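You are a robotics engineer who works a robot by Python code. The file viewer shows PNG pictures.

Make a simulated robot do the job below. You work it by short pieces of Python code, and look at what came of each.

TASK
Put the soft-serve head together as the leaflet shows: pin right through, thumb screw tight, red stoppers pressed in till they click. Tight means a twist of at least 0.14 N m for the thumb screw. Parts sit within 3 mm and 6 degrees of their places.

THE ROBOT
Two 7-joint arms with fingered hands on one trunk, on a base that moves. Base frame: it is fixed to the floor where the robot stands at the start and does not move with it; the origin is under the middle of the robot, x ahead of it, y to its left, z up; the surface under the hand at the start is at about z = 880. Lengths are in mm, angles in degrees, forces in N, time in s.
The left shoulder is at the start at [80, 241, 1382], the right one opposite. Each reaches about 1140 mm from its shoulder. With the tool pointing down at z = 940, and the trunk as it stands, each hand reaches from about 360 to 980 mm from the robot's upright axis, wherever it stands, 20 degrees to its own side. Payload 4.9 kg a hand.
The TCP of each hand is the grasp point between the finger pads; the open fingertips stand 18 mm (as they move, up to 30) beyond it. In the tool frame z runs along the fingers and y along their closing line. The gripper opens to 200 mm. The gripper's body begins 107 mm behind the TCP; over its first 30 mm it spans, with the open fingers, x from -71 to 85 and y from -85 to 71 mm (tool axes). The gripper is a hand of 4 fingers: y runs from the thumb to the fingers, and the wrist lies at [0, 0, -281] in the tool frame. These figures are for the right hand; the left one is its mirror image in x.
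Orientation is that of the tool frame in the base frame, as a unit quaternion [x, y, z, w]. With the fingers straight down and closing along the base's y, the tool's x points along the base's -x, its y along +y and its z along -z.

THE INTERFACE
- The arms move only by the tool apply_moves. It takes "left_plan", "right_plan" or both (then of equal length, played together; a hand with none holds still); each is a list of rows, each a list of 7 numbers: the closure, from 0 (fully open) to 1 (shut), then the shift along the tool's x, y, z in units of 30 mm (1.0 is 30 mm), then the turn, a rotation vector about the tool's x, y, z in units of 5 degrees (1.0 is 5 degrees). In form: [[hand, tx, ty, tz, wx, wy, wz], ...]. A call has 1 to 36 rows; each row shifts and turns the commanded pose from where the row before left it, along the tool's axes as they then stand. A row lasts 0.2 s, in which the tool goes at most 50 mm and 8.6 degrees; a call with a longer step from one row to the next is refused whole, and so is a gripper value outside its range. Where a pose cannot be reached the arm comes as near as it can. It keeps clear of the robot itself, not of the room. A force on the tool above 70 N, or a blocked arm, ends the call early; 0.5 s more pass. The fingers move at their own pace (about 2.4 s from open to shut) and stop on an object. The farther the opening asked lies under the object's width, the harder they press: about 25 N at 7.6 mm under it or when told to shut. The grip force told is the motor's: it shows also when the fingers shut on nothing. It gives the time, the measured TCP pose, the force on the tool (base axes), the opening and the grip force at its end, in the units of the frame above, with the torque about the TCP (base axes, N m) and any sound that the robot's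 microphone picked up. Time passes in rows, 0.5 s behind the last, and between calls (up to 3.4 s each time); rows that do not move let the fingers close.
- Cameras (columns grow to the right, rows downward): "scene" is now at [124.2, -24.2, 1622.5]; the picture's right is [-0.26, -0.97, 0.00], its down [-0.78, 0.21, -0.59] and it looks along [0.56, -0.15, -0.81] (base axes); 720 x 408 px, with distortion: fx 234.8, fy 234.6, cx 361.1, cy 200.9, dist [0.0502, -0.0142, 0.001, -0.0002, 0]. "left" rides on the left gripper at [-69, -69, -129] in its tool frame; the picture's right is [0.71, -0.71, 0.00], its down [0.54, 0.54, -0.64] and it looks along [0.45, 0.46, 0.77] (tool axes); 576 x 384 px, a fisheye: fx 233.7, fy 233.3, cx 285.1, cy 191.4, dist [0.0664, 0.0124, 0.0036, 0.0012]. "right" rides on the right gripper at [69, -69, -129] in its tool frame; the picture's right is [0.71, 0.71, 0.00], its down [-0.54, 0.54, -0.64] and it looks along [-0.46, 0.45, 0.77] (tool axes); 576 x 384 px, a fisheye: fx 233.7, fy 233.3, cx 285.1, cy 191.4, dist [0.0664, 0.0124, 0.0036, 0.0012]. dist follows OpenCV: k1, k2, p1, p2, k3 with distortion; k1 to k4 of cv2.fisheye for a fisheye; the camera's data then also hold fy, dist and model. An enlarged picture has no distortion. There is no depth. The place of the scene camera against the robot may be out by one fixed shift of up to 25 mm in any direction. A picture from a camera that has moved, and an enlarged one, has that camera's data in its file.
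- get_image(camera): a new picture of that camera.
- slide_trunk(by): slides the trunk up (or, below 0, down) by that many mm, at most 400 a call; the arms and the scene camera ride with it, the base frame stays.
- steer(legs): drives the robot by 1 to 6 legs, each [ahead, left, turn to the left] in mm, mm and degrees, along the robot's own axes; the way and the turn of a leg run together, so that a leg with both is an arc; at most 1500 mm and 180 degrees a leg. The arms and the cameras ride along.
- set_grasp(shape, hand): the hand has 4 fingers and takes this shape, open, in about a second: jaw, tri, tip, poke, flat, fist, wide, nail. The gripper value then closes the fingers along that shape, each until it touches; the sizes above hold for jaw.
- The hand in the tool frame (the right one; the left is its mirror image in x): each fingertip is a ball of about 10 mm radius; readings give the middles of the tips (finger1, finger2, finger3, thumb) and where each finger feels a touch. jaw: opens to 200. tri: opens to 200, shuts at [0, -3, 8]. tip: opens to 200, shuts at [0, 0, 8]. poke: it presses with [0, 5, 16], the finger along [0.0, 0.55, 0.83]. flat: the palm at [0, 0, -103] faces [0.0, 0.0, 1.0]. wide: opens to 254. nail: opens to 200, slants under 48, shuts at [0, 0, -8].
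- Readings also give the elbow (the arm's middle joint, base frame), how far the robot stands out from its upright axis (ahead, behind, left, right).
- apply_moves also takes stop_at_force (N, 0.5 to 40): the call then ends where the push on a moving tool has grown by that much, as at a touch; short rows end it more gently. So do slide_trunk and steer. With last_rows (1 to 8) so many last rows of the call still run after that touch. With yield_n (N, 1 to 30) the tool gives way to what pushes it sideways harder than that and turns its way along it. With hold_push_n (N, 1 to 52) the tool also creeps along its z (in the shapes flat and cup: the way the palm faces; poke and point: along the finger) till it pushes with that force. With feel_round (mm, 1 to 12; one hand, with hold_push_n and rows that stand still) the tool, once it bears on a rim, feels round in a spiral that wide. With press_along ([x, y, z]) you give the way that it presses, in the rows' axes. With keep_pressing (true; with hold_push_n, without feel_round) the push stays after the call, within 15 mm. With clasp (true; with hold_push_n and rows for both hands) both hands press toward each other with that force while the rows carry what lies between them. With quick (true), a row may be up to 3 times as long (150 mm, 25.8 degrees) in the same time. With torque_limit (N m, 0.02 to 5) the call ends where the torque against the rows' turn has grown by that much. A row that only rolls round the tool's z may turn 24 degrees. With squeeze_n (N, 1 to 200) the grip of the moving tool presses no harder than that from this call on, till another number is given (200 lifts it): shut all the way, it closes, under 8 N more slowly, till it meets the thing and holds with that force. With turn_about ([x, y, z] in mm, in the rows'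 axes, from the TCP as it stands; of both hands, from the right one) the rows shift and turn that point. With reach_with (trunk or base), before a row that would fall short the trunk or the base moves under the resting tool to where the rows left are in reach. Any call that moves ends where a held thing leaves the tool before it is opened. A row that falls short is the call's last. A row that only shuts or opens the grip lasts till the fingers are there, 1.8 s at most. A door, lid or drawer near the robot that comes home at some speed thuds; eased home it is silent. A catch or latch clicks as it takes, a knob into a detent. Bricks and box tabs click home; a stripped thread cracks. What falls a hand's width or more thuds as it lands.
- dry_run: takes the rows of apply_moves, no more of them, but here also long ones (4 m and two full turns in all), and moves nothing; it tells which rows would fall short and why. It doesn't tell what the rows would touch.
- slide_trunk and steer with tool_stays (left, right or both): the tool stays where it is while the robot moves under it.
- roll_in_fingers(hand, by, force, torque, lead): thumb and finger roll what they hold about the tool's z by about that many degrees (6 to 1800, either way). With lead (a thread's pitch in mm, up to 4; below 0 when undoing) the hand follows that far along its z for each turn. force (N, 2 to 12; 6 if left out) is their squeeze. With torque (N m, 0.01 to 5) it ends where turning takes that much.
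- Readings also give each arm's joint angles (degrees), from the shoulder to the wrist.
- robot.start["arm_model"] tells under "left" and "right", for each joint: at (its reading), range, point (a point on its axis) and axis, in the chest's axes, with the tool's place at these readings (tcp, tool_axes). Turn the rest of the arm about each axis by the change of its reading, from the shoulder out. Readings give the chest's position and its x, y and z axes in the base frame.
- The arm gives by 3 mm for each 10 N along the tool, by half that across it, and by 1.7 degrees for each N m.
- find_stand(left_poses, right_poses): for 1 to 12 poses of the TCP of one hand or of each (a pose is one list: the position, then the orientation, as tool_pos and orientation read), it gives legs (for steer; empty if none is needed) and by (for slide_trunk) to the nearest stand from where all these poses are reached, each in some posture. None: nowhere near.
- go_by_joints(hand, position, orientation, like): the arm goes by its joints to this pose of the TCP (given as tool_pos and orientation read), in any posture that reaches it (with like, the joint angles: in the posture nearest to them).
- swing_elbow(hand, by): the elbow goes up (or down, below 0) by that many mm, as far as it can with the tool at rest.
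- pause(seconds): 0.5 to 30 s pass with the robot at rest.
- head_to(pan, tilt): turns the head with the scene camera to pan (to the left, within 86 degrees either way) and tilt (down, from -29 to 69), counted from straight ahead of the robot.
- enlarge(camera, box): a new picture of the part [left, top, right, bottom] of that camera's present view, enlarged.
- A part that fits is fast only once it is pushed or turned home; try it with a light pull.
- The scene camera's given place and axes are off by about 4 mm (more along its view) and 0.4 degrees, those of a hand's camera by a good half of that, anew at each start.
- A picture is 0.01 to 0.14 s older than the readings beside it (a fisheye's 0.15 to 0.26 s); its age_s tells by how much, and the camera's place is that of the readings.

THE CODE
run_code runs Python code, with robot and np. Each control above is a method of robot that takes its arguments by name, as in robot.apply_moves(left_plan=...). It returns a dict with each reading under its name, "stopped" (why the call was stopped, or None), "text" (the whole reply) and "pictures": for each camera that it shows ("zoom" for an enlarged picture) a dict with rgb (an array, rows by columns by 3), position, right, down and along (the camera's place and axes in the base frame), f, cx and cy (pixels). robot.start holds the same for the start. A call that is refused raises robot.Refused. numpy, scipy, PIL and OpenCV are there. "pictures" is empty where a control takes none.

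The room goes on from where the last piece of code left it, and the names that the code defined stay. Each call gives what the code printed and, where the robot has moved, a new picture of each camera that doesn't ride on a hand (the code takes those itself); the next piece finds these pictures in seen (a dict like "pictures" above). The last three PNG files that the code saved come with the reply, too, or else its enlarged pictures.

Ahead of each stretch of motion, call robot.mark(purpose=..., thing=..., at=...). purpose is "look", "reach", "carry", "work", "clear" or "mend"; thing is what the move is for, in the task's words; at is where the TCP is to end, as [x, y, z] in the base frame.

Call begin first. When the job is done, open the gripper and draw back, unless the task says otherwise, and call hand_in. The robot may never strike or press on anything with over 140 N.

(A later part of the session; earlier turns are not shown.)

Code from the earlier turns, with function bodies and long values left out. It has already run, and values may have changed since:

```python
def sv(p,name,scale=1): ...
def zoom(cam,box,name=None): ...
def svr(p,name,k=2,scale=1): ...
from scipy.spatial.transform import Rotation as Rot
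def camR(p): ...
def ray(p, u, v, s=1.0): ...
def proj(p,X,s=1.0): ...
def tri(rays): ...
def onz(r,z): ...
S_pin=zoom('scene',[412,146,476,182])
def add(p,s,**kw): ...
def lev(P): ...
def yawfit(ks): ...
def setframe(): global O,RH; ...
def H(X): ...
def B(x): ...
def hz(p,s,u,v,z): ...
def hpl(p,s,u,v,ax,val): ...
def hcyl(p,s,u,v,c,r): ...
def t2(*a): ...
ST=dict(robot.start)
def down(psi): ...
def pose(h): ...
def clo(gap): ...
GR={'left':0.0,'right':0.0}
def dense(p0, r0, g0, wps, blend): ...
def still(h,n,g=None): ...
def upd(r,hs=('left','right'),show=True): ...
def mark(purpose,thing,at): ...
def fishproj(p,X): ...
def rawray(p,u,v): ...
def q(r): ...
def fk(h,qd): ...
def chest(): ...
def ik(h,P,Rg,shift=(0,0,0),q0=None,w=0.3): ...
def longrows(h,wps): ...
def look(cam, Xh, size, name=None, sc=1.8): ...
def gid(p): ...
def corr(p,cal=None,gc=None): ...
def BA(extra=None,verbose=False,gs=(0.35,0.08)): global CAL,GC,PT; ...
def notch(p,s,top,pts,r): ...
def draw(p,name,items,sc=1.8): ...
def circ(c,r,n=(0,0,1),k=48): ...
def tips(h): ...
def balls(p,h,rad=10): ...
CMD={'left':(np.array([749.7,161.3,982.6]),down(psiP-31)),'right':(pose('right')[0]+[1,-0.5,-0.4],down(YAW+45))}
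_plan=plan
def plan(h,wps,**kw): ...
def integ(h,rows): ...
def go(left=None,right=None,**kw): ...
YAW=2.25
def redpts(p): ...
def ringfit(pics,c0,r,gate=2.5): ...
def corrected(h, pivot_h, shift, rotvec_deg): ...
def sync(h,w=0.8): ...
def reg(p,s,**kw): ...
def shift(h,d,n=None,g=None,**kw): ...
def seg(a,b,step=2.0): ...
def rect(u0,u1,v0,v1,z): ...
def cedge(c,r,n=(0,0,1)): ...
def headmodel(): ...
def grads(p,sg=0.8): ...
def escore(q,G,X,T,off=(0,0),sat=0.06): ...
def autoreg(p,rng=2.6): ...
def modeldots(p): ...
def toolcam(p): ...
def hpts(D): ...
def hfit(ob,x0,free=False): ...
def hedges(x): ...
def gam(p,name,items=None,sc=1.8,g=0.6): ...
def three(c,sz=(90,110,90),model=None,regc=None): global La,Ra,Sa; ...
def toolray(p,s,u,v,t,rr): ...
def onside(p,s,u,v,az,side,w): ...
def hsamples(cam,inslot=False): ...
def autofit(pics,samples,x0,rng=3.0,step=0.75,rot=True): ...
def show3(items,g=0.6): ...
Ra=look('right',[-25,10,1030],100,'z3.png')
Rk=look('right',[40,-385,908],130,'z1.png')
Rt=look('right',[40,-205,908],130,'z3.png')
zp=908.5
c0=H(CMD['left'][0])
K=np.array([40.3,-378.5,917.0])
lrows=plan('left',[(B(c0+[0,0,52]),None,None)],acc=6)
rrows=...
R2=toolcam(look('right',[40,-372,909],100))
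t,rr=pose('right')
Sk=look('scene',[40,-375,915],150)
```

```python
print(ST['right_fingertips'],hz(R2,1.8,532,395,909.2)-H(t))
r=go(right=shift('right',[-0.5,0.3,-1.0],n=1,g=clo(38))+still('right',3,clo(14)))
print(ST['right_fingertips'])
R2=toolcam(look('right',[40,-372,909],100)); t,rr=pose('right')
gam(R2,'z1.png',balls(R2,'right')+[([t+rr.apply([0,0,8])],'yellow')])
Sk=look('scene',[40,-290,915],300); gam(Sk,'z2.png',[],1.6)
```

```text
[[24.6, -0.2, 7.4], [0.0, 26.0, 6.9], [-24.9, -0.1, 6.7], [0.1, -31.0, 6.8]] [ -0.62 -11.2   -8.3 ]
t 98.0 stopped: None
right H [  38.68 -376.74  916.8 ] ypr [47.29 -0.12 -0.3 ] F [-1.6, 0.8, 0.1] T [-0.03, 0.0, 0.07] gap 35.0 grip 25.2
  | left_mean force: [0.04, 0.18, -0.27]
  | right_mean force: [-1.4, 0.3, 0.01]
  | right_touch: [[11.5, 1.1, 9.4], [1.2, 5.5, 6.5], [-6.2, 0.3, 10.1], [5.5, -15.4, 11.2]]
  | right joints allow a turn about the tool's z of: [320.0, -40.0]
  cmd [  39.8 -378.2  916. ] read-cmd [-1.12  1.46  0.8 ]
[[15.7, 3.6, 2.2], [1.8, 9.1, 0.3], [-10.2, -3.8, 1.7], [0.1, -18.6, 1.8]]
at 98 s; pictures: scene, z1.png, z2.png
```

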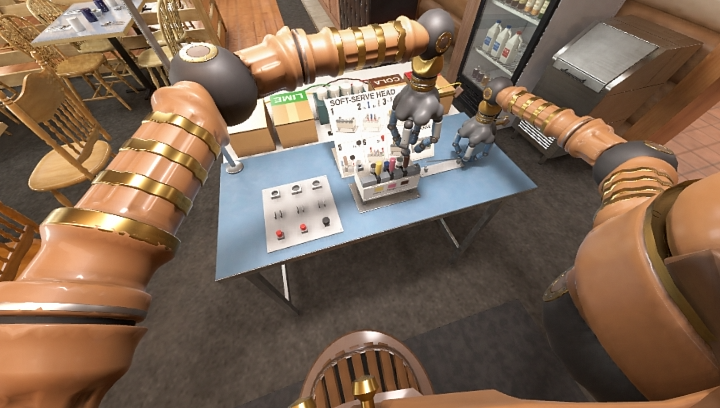

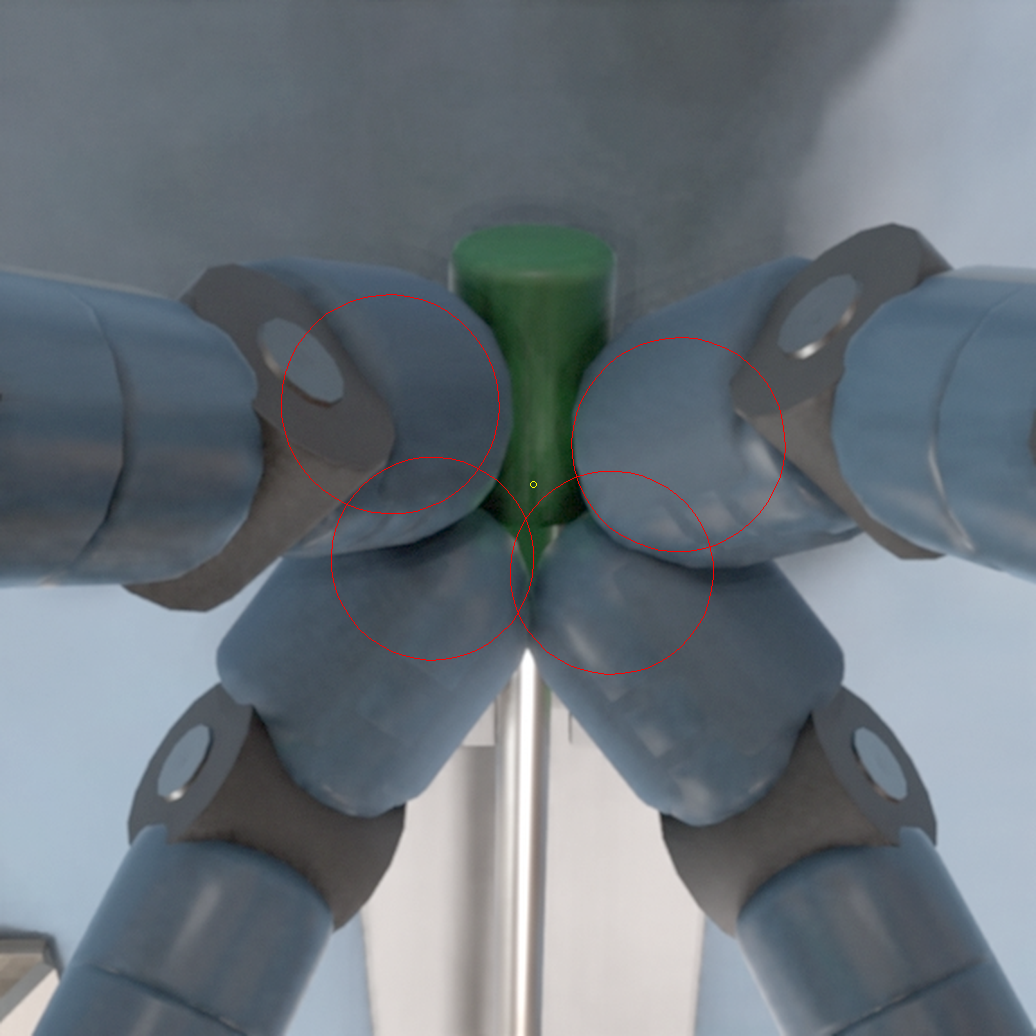

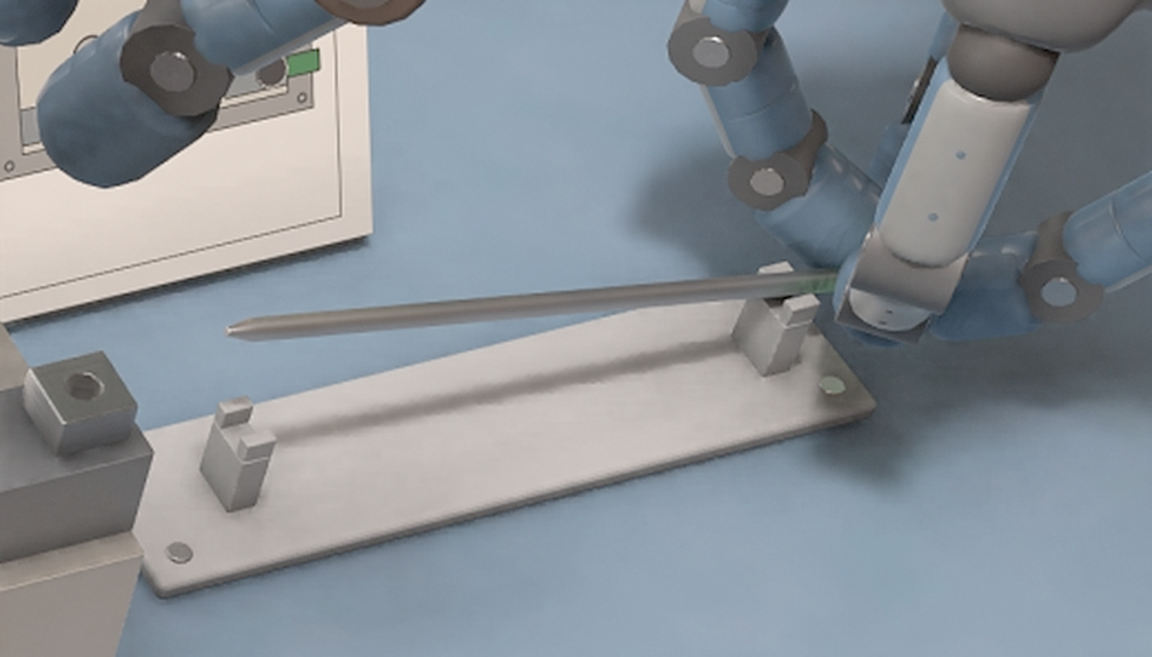

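```python
Rt=look('right',[40,-215,935],110,'z1.png'); Lt=look('left',[40,-215,925],150,'z3.png'); Sk=look('scene',[40,-290,915],260,'z2.png')
```

```text
at 98 s; pictures: z1.png, z3.png, z2.png
```

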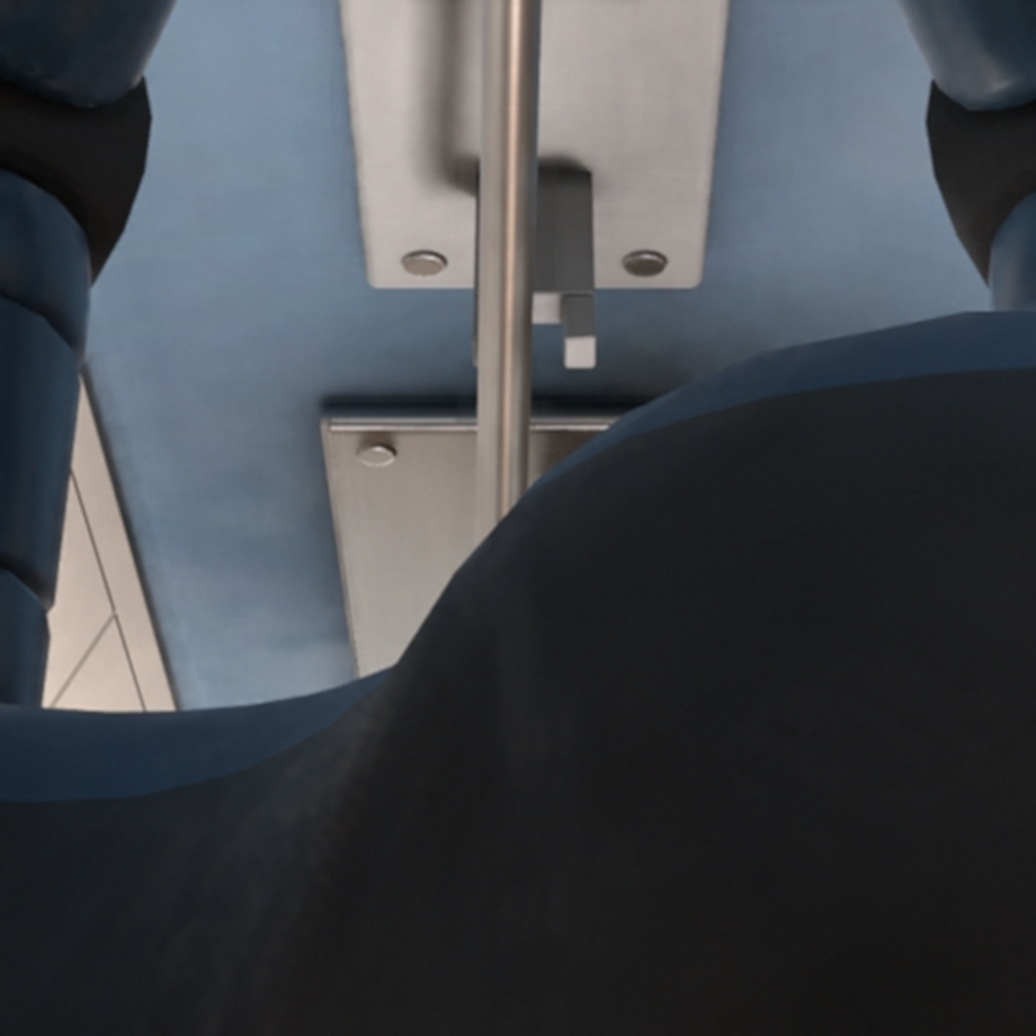

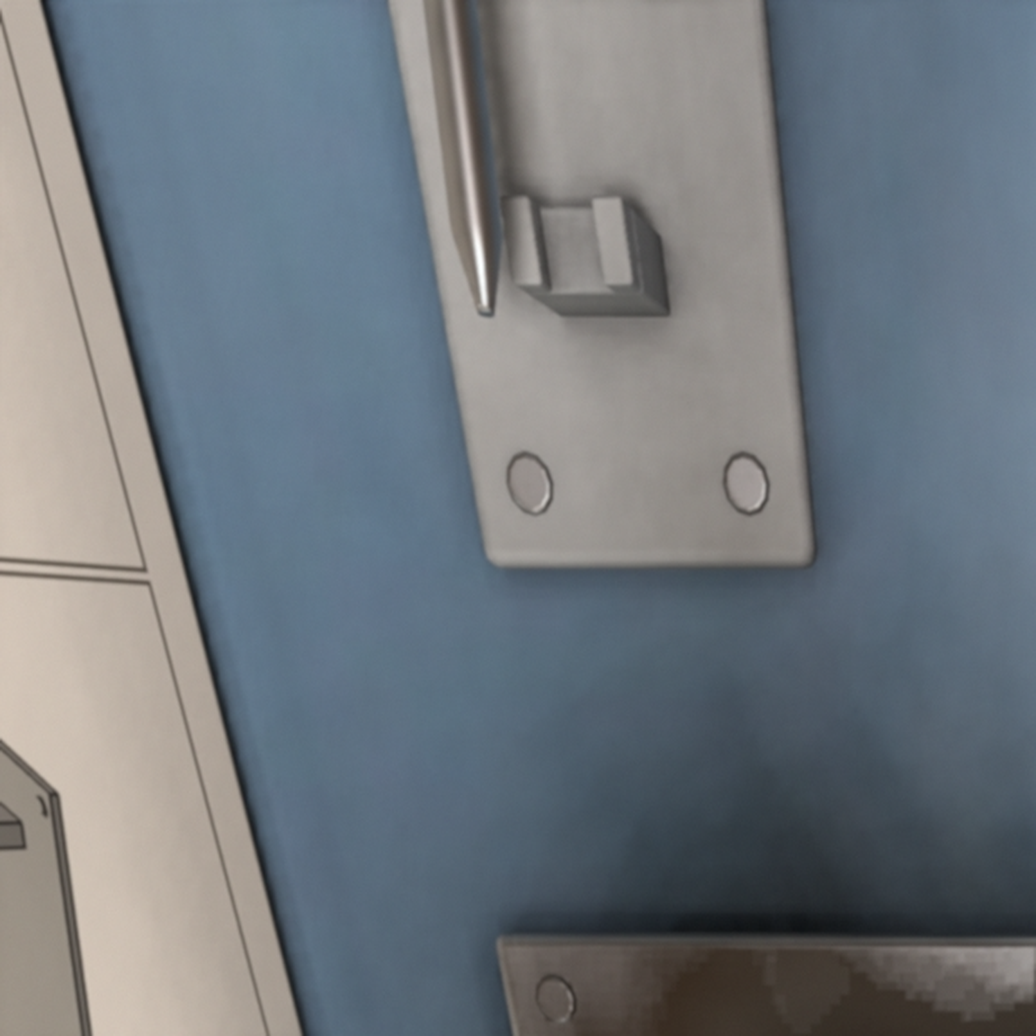

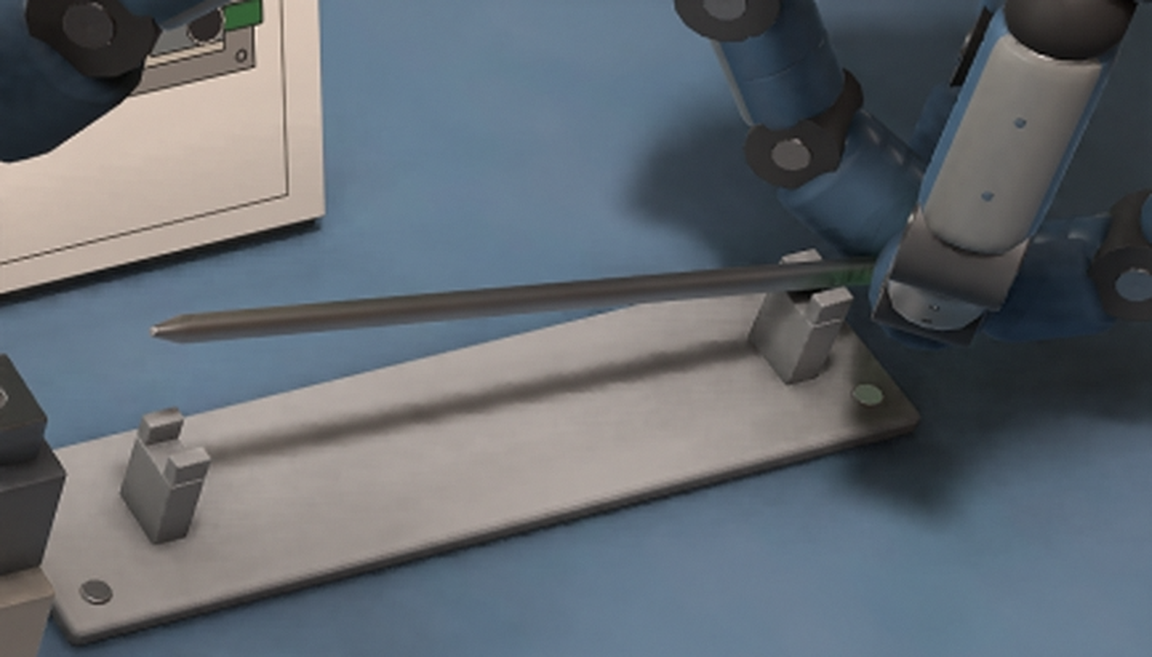

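```python
tip,e=t2((Lt,1.8,486,313),(Sk,1.6,153,331)); print('tip',tip,e)
print('rest posts',t2((Lt,1.8,613,242),(Sk,1.6,187,456)),t2((Lt,1.8,523,241),(Sk,1.6,159,416)))
print('shaft at right rest',hpl(Sk,1.6,810,276,0,40.8),hpl(Sk,1.6,500,301,0,42))
print('knob end',hpl(R2,1.8,533,250,2,902),hpl(R2,1.8,533,250,2,904), 'shaft in Rt',hpl(Rt,1.8,504,450,2,938),'rest in Rt',hpl(Rt,1.8,580,352,2,911.2))
```

```text
tip [  42.87 -188.16  942.87] [0.04, 0.04]
rest posts (array([  32.73, -197.93,  913.72]), [0.34, 0.34]) (array([  44.58, -197.8 ,  913.68]), [0.6, 0.6])
shaft at right rest [  40.8  -347.31  912.33] [  42.   -270.21  927.21]
knob end [  38.78 -398.96  902.  ] [  38.76 -399.98  904.  ] shaft in Rt [  41.71 -226.45  938.  ] rest in Rt [  32.34 -194.94  911.2 ]
at 98 s; pictures: none, as the robot has not moved
```

```python
def arc(h,pivot_h,rotvec_deg,shift_=(0,0,0),n=5,g=None):
    rows=[];p,r=CMD[h]
    for i in range(1,n+1):
        f=0.5-0.5*np.cos(np.pi*i/n); p1,r1=corrected(h,pivot_h,np.array(shift_)*f,np.array(rotvec_deg)*f)
        rows.append([GR[h] if g is None else g,*map(float,r.inv().apply(p1-p)/30),*map(float,np.degrees((r.inv()*r1).as_rotvec())/5)]); p,r=p1,r1
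    return rows
mark('mend','pin',B([40,-374,921]))
r=go(right=arc('right',[40.8,-349.5,912],[-9.6,0,1.4],[-0.4,3,-0.5],n=5)+still('right',1))
Lt=look('left',[40,-215,915],150,'z3.png'); Sk=look('scene',[40,-290,915],260,'z2.png'); R2=look('right',[40,-350,909],130,'z1.png')
```

```text
t 99.7 stopped: None
right H [  40.04 -372.89  919.5 ] ypr [48.31  6.7  -6.81] F [-2.4, -1.1, 0.1] T [-0.01, 0.01, 0.05] gap 34.4 grip 21.9
  | right_touch: [[10.8, 2.0, 9.7], -, [-6.1, -0.9, 9.4], [4.2, -16.6, 11.2]]
  | right joints allow a turn about the tool's z of: [340.0, -50.0]
  cmd [  40.05 -374.06  919.98] read-cmd [-0.02  1.17 -0.48]
at 100 s; pictures: scene, z3.png, z2.png, z1.png
```

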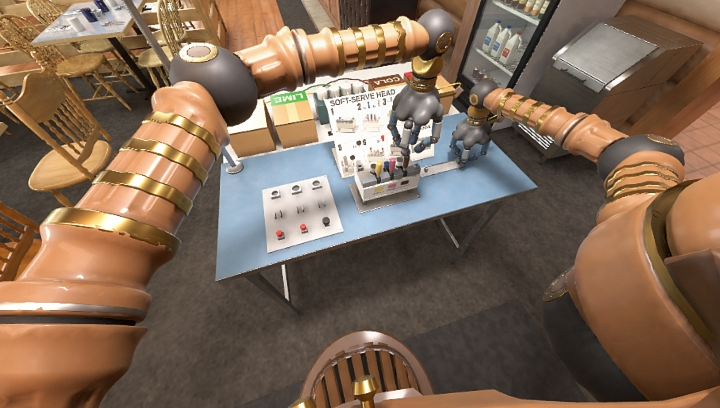

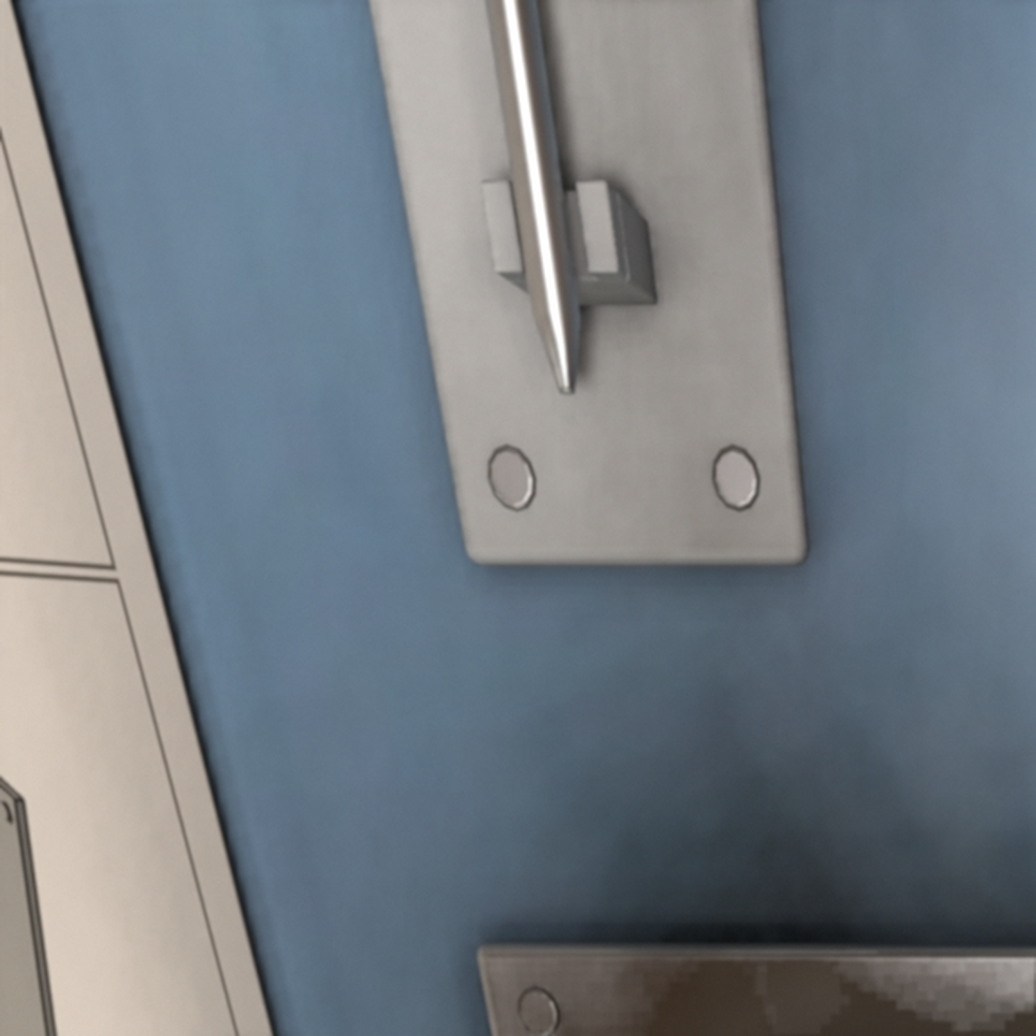

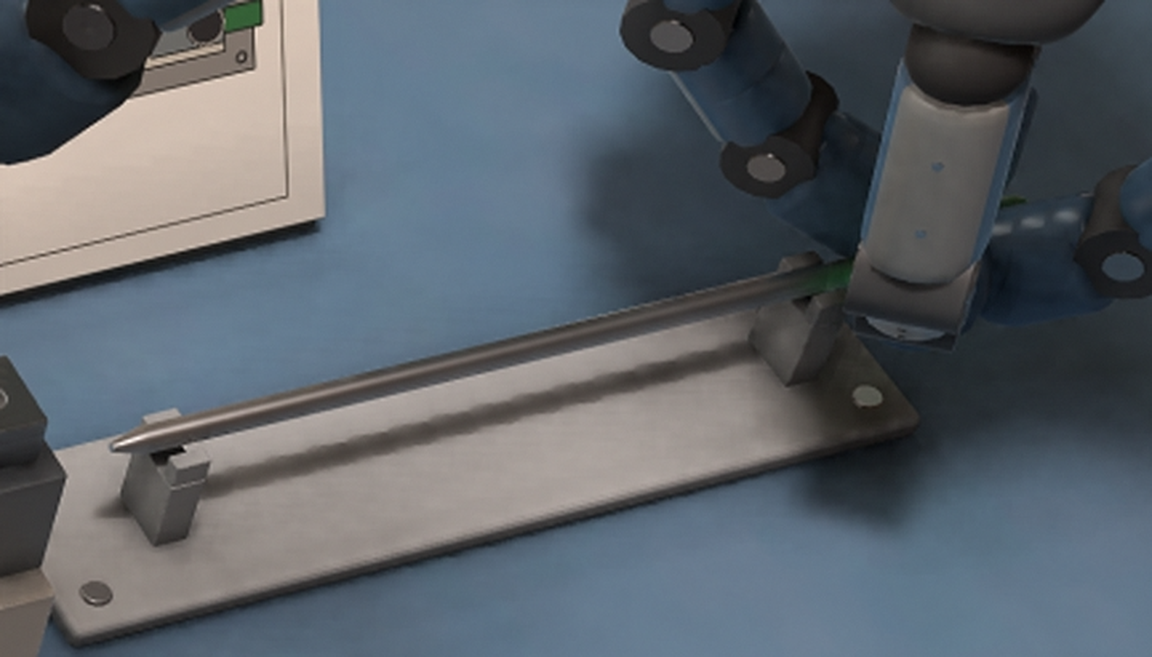

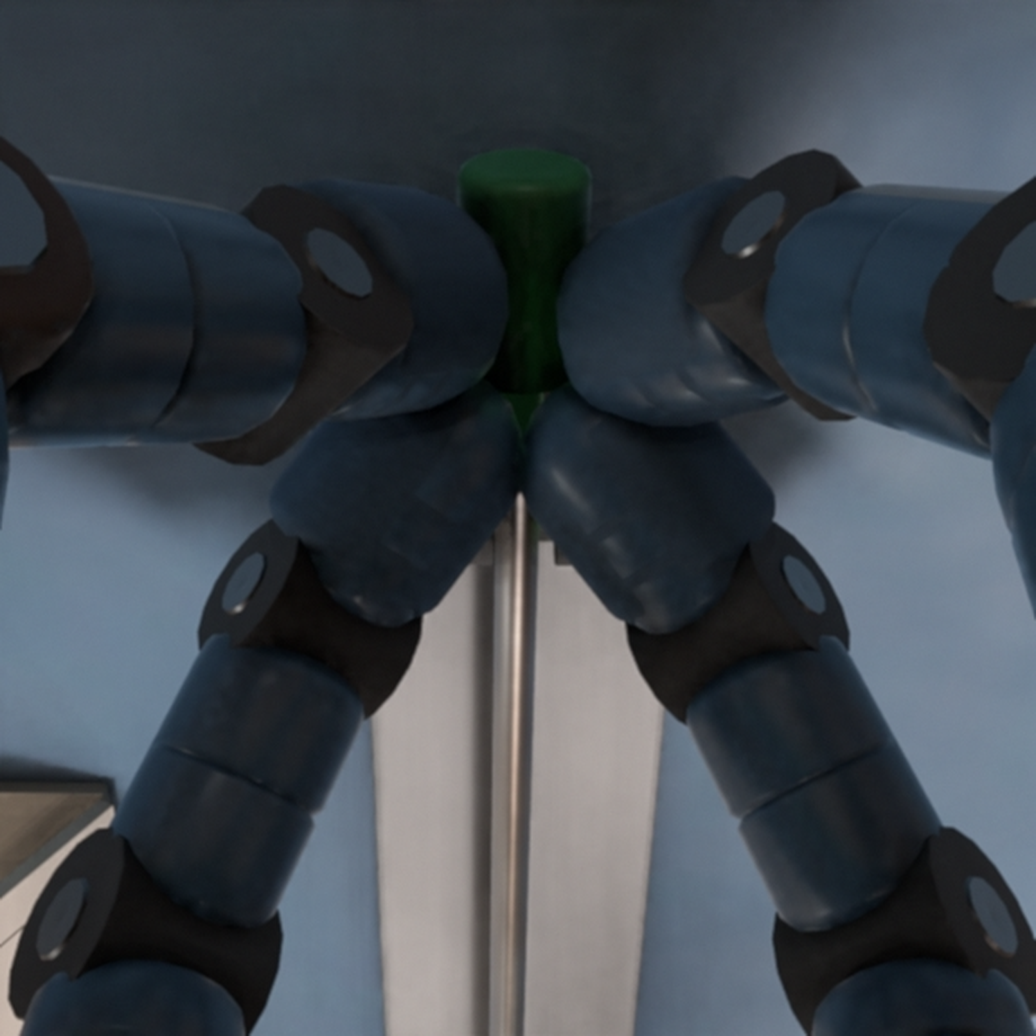

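```python
r=go(right=shift('right',[-0.6,0,-0.5],n=1)+still('right',1,clo(24))+still('right',2,clo(44)))
Lt=look('left',[40,-215,915],150,'z3.png'); R2=look('right',[40,-350,909],130,'z1.png')
r=robot.set_grasp(shape='tip',hand='left'); upd(r,['left']); GR['left']=0.0; print(ST['left_fingertips'])
Sk=look('scene',[-20,-150,1080],600,'z2.png')
```

```text
t 101.2 stopped: None
right H [  40.03 -373.09  919.2 ] ypr [48.31  6.7  -6.81] F [0.6, 0.5, 0.6] T [0.02, -0.04, 0.03] gap 43.7 grip 0.0
  | left_mean force: [0.16, -0.04, -0.17]
  | right_mean force: [-1.03, -0.16, -0.15]
  | right joints allow a turn about the tool's z of: [340.0, -50.0]
  cmd [  39.45 -374.06  919.48] read-cmd [ 0.58  0.97 -0.28]
t 102.1 stopped: None
left H [ -40.77  -47.87 1136.3 ] ypr [-42.82  -0.4   -0.09] F [0.0, 0.5, -0.1] T [-0.02, 0.0, 0.07] gap 189.2 grip 0.1
[[-144.1, -0.2, -11.1], [-0.6, 107.9, 9.2], [140.1, -0.3, -8.5], [0.1, -108.0, 9.0]]
at 102 s; pictures: scene, z3.png, z1.png, z2.png
```

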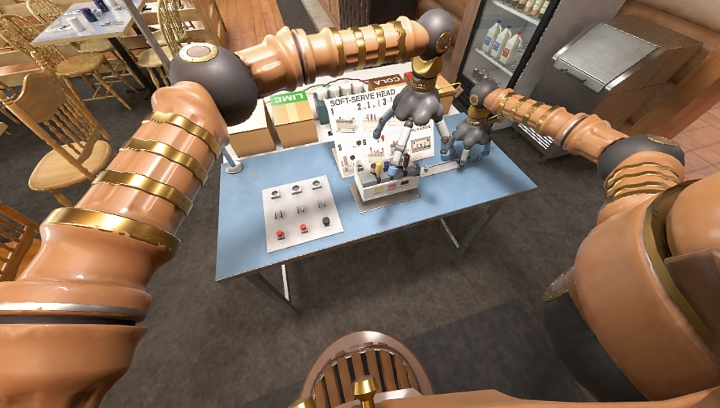

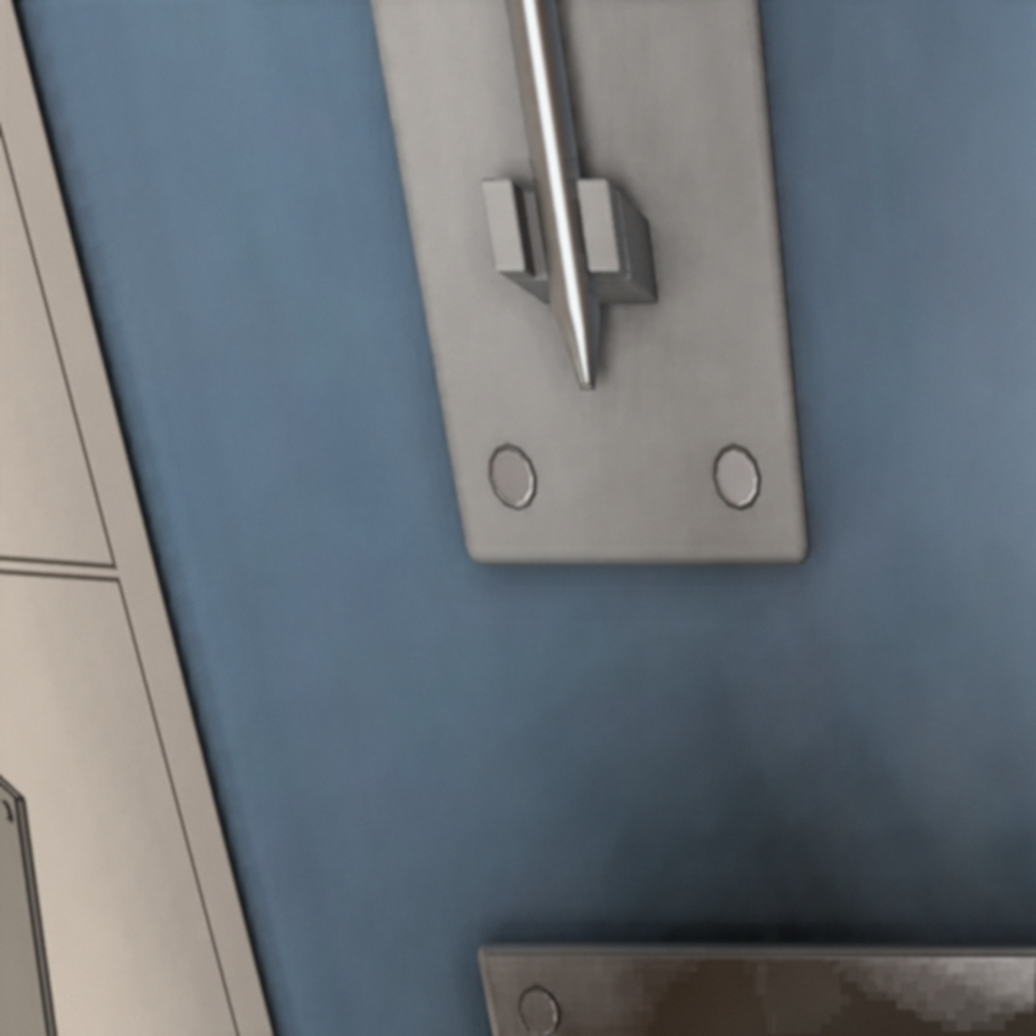

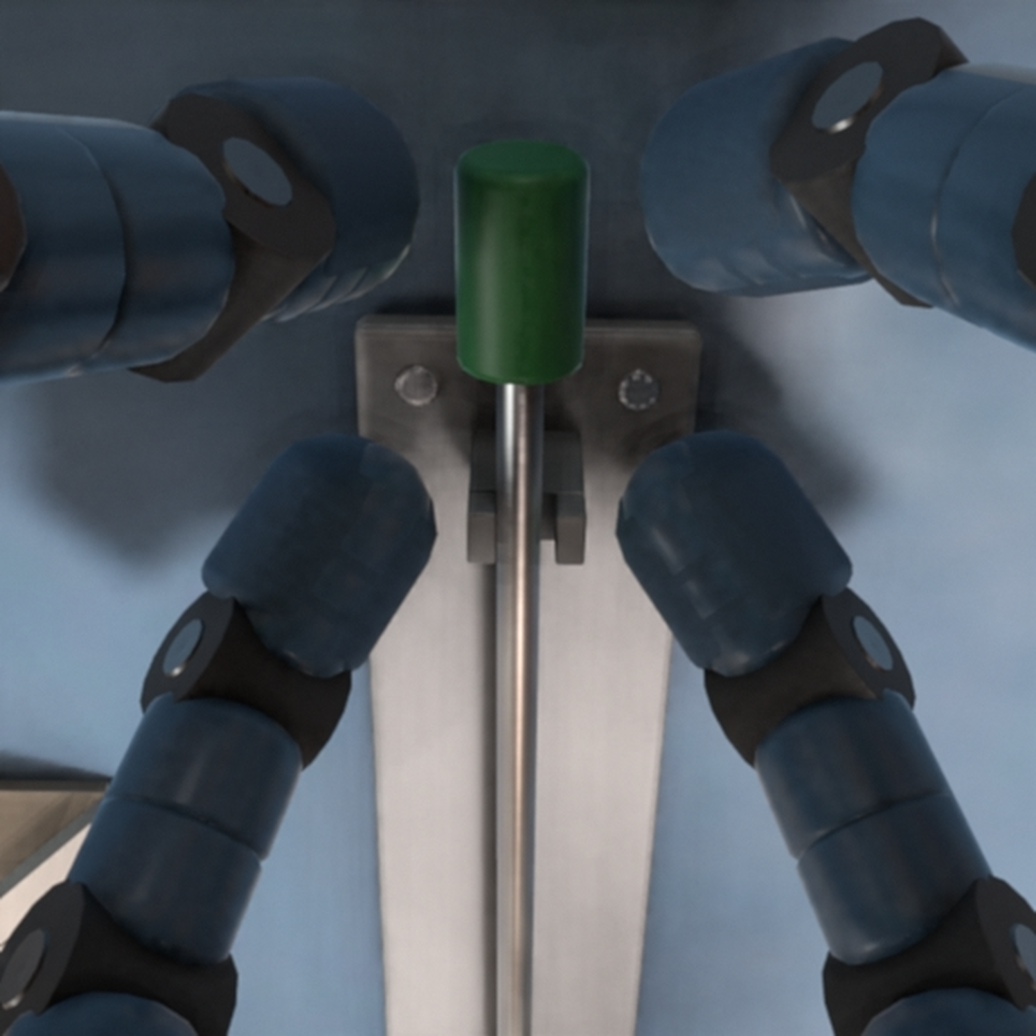

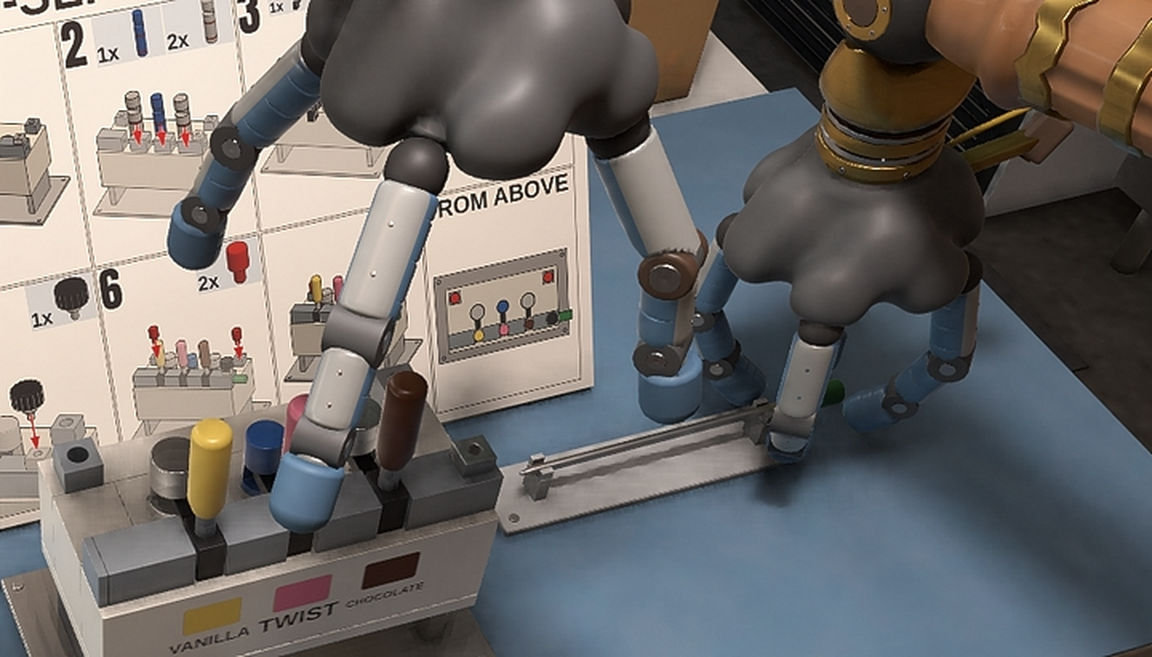

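```python
print('knob end',hz(R2,1.8,522,160,910),'inner top',hz(R2,1.8,520,383,917.5),'tip',hz(Lt,1.8,586,388,911.6))
def tilt(psi,a): return Rot.from_rotvec(RH@np.radians([a,0,0]))*down(psi)
RP=tilt(YAW+90,10)
c0=H(CMD['right'][0]); K=np.array([40.5,-386,909.5])
def tcp_for(pt,Rr,depth=8): return B(pt)-Rr.apply([0,0,depth])
wps=[(B(c0+[0,0,28]),None,None),(tcp_for(K+[0,0,62],RP),RP,None)]
rows=plan('right',wps,acc=9,blend=15)
test=rows+longrows('right',[])+_plan('right',[(tcp_for(K,RP),RP,None),(tcp_for(K+[0,0,104],RP),RP,None),(tcp_for([-40.6,-216,1013.3],RP),RP,None)],start=integ('right',rows),vmax=48,acc=40)
print(len(test),robot.dry_run(right_plan=test)['text'][:300])
for pt in (K,[-40.6,-320,1013.3],[-40.6,-216,1013.3]): print(ik('right',tcp_for(pt,RP),RP))
```

```text
knob end [  40.85 -398.95  910.  ] inner top [  40.48 -373.82  917.5 ] tip [  37.43 -184.26  911.6 ]
19 right hand would fall short: row 9, 10, 12 (row 9: joint 7 at its end (1 is at the shoulder); short by 3.0 mm and 4.0 degrees; another posture of the arm reaches the last pose; with reach_with the robot looks for a place from which the rows are in reach)
right fingertips at the last pose, as now ben
(array([  66.8 ,   81.65, -102.47,   70.63,   90.  ,  -72.96, -172.  ]), np.float64(49.91830703443765), np.float64(7.722746886429377e-10), array([ 290.7 , -633.97, 1306.86]))
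(array([  76.79,   84.13,  -94.05,   87.98,   94.02,  -84.27, -171.48]), np.float64(0.0006046643203951616), np.float64(0.5166919602611699), array([ 221.58, -667.82, 1331.9 ]))
(array([  74.22,   85.14,  -96.04,   99.29,   93.36,  -81.06, -157.78]), np.float64(0.0003458821346082632), np.float64(14.218484248489546), array([ 240.47, -661.73, 1338.31]))
at 102 s; pictures: scene
```

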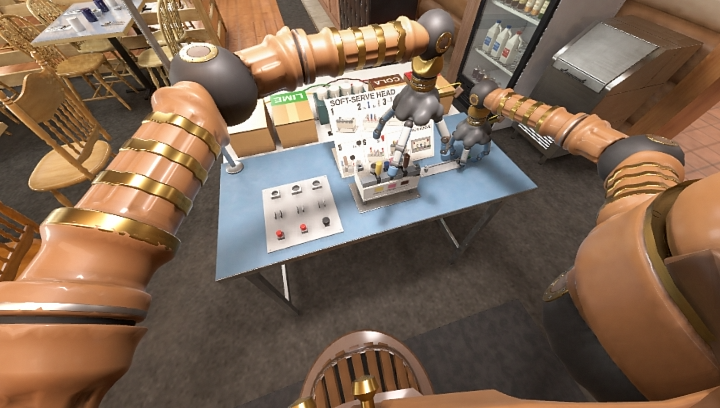

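```python
RP=tilt(YAW-90,10); K=np.array([40.6,-386.3,909.5])
wps=[(B(c0+[0,0,26]),None,None),(tcp_for(K+[0,0,62],RP),RP,0.3)]
rows=plan('right',wps,acc=12,vmax=47,blend=12)
test=_plan('right',[(tcp_for(K,RP),RP,None),(tcp_for(K+[0,0,104],RP),RP,None),(tcp_for([-40.6,-216,1013.3],RP),RP,None)],start=integ('right',rows),vmax=48,acc=40)
txt=robot.dry_run(right_plan=rows+test)['text']; print(len(rows),txt[:200])
if txt.startswith('every'):
    mark('mend','pin',tcp_for(K+[0,0,62],RP))
    r=go(right=rows)
    r=robot.set_grasp(shape='tip',hand='right'); upd(r,['right']); GR['right']=0.0
    R2=look('right',K,140,'z1.png'); Sk=look('scene',K+[0,20,10],200,'z2.png')
```

```text
21 every row is in reach
right fingertips at the last pose, as now bent (base frame): [[626.0, -439.0, 1019.0], [658.0, -469.0, 1013.0], [628.0, -502.0, 1008.0], [595.0, -471.0, 1013.0]]
t 106.9 stopped: None
right H [  39.87 -387.4   980.1 ] ypr [-87.64   9.9    0.04] F [-0.3, 0.5, -0.1] T [0.02, 0.02, -0.02] gap 139.8 grip 0.1
  | right joints allow a turn about the tool's z of: [180.0, -160.0]
  cmd [  40.6  -387.69  979.38] read-cmd [-0.73  0.29  0.72]
t 107.8 stopped: None
right H [  39.86 -387.5   980.2 ] ypr [-87.47   9.9    0.06] F [-0.3, 0.8, 0.5] T [0.01, -0.02, 0.0] gap 196.6 grip 0.1
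at 108 s; pictures: scene, z1.png, z2.png
```

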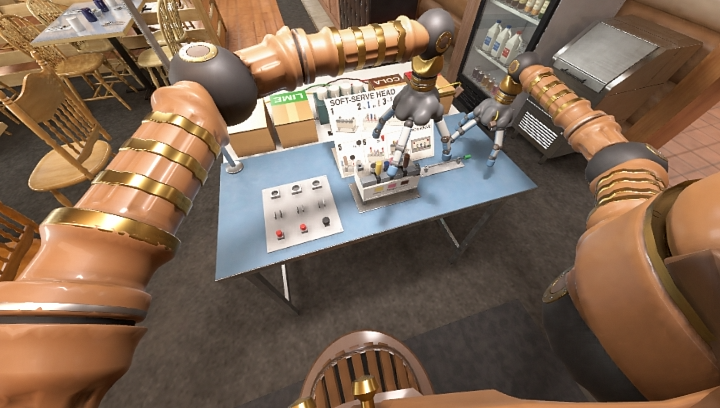

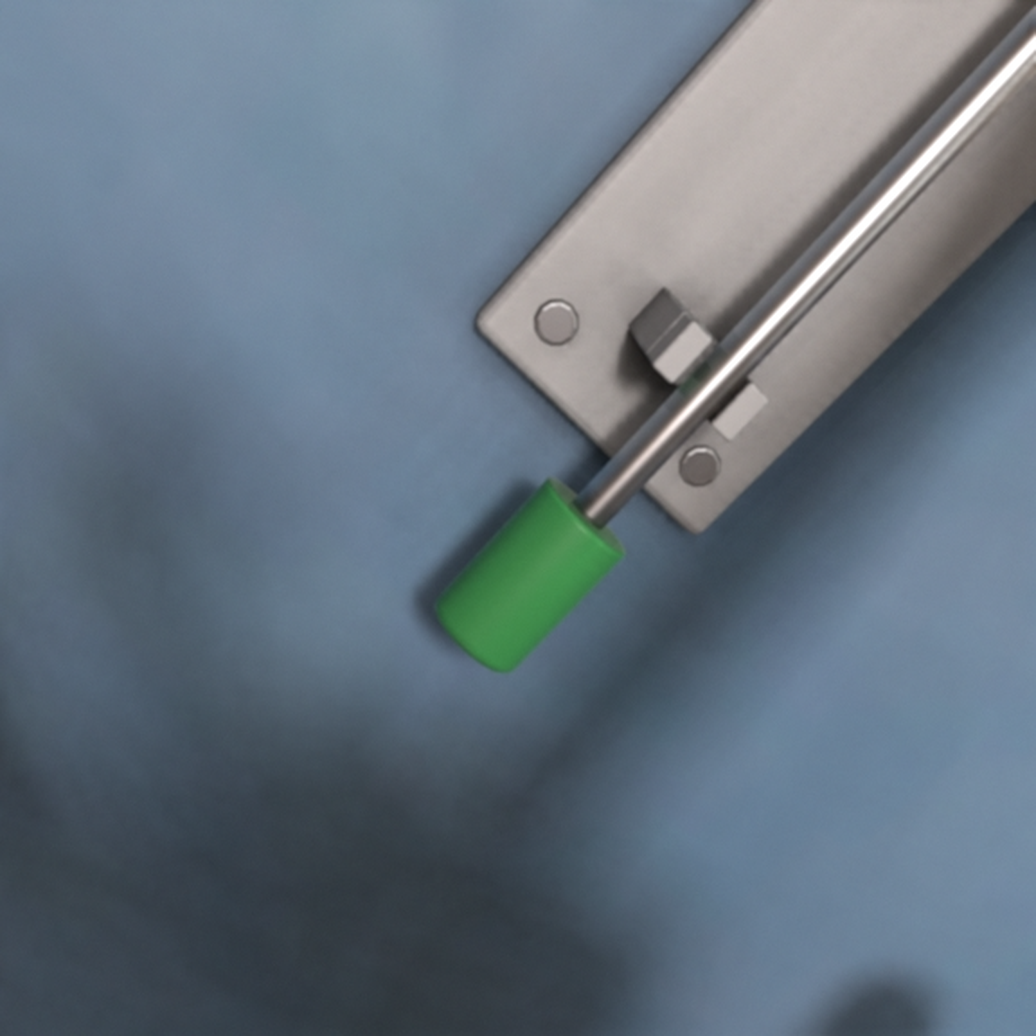

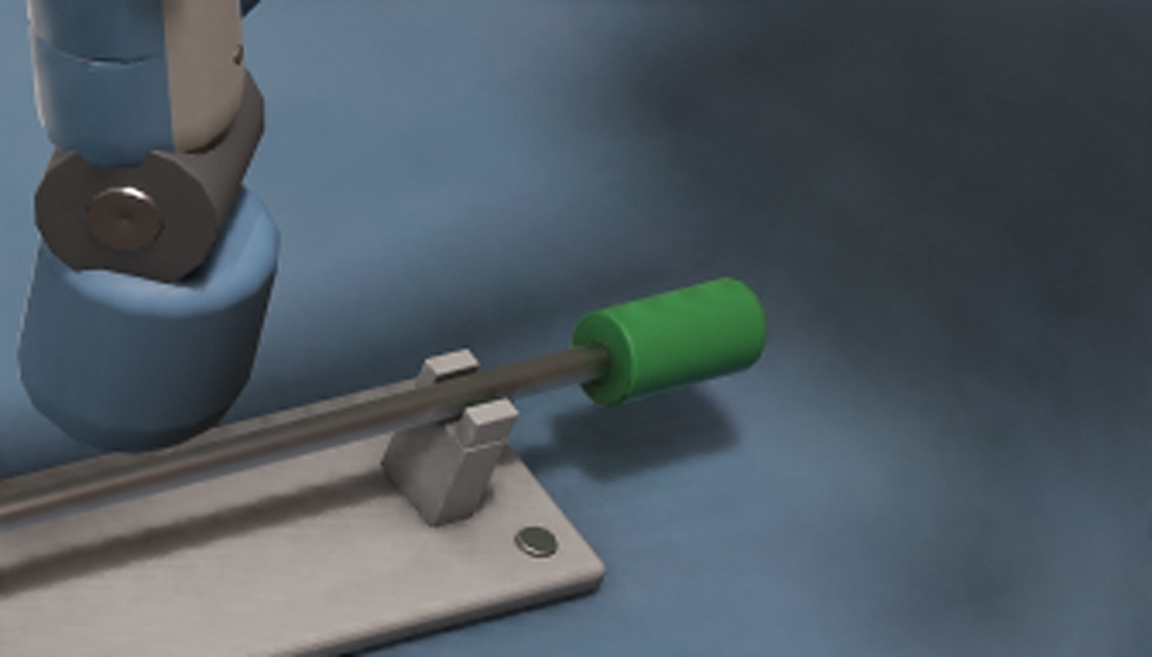

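```python
print('screw',t2((Rk,1.8,678,751),(R2,1.8,557,322)),t2((Sk,1.6,536,541),(R2,1.8,557,322)),t2((Rk,1.8,678,751),(R2,1.8,557,322),(Sk,1.6,536,541)))
print('fpost',t2((Rk,1.8,609,851),(R2,1.8,689,356)),t2((Rk,1.8,609,851),(R2,1.8,689,356),(Sk,1.6,492,411)))
print('bpost',t2((Rk,1.8,537,851),(R2,1.8,739,409)),t2((Rk,1.8,537,851),(R2,1.8,739,409),(Sk,1.6,451,360)))
print('knob inner',t2((R2,1.8,588,516),(Sk,1.6,603,361)))
tq=toolcam(R2); print(tq['position']-R2['position'])
# scale check: the knob's width in the picture against its known 15.5 mm
print(hz(R2,1.8,588,516,909.5),hz(R2,1.8,588,516,912),hz(tq,1.8,588,516,910.5),hz(tq,1.8,468,640,910.5),ST['right_fingertips'])
```

```text
screw (array([  24.71, -361.09,  890.93]), [0.04, 0.04]) (array([  25.61, -361.45,  886.88]), [0.01, 0.01]) (array([  25.21, -361.01,  887.58]), [0.35, 0.44, 0.13])
fpost (array([  34.56, -350.15,  916.34]), [0.36, 0.36]) (array([  35.45, -349.92,  911.21]), [0.56, 0.94, 0.45])
bpost (array([  46.18, -350.03,  913.39]), [0.07, 0.07]) (array([  46.83, -349.8 ,  911.34]), [0.31, 0.37, 0.36])
knob inner (array([  43.  , -376.4 ,  907.17]), [0.35, 0.35])
[-0.98 -0.68  0.67]
[  42.54 -375.84  909.5 ] [  41.7  -375.44  912.  ] [  41.07 -376.17  910.5 ] [  41.14 -402.08  910.5 ] [[139.2, 0.2, -7.3], [0.6, 110.5, 8.3], [-138.4, -0.5, -7.0], [0.0, -109.0, 9.4]]
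at 108 s; pictures: none, as the robot has not moved
```

```python
K=np.array([42.2,-388.6,908.5])
mark('reach','pin',tcp_for(K,RP))
r=go(right=plan('right',[(tcp_for(K,RP),RP,clo(32))],n=10)+still('right',2,clo(32)))
print(ST['right_fingertips'],H(tips('right')))
def knobmodel(c): return [(circ(B(np.array(c)+[0,d,0]),7.75,RH@[0,1,0]),'lime') for d in(-13,13)]
R2=toolcam(look('right',K,90)); gam(R2,'z1.png',balls(R2,'right')+knobmodel(K))
Sk=look('scene',K,130); gam(Sk,'z2.png',balls(Sk,'right')+knobmodel(K),1.6)
```

```text
t 110.7 stopped: None
right H [  42.54 -388.1   918.3 ] ypr [-87.47   9.9    0.06] F [0.4, 1.0, -0.2] T [0.02, 0.0, 0.0] gap 37.2 grip 2.8
  | left_mean force: [0.25, -0.24, -0.13]
  | right_mean force: [0.31, 0.19, -0.09]
  | right joints allow a turn about the tool's z of: [190.0, -160.0]
  cmd [  42.2  -389.99  916.38] read-cmd [0.34 1.89 1.92]
[[146.1, -0.5, -12.8], [0.2, 23.8, 6.9], [-144.2, -0.2, -13.1], [0.3, -28.4, 6.1]] [[  41.35 -246.38  956.02]
 [  66.34 -386.61  911.56]
 [  43.02 -532.41  906.42]
 [  14.14 -386.89  912.31]]
at 111 s; pictures: scene, z1.png, z2.png
```

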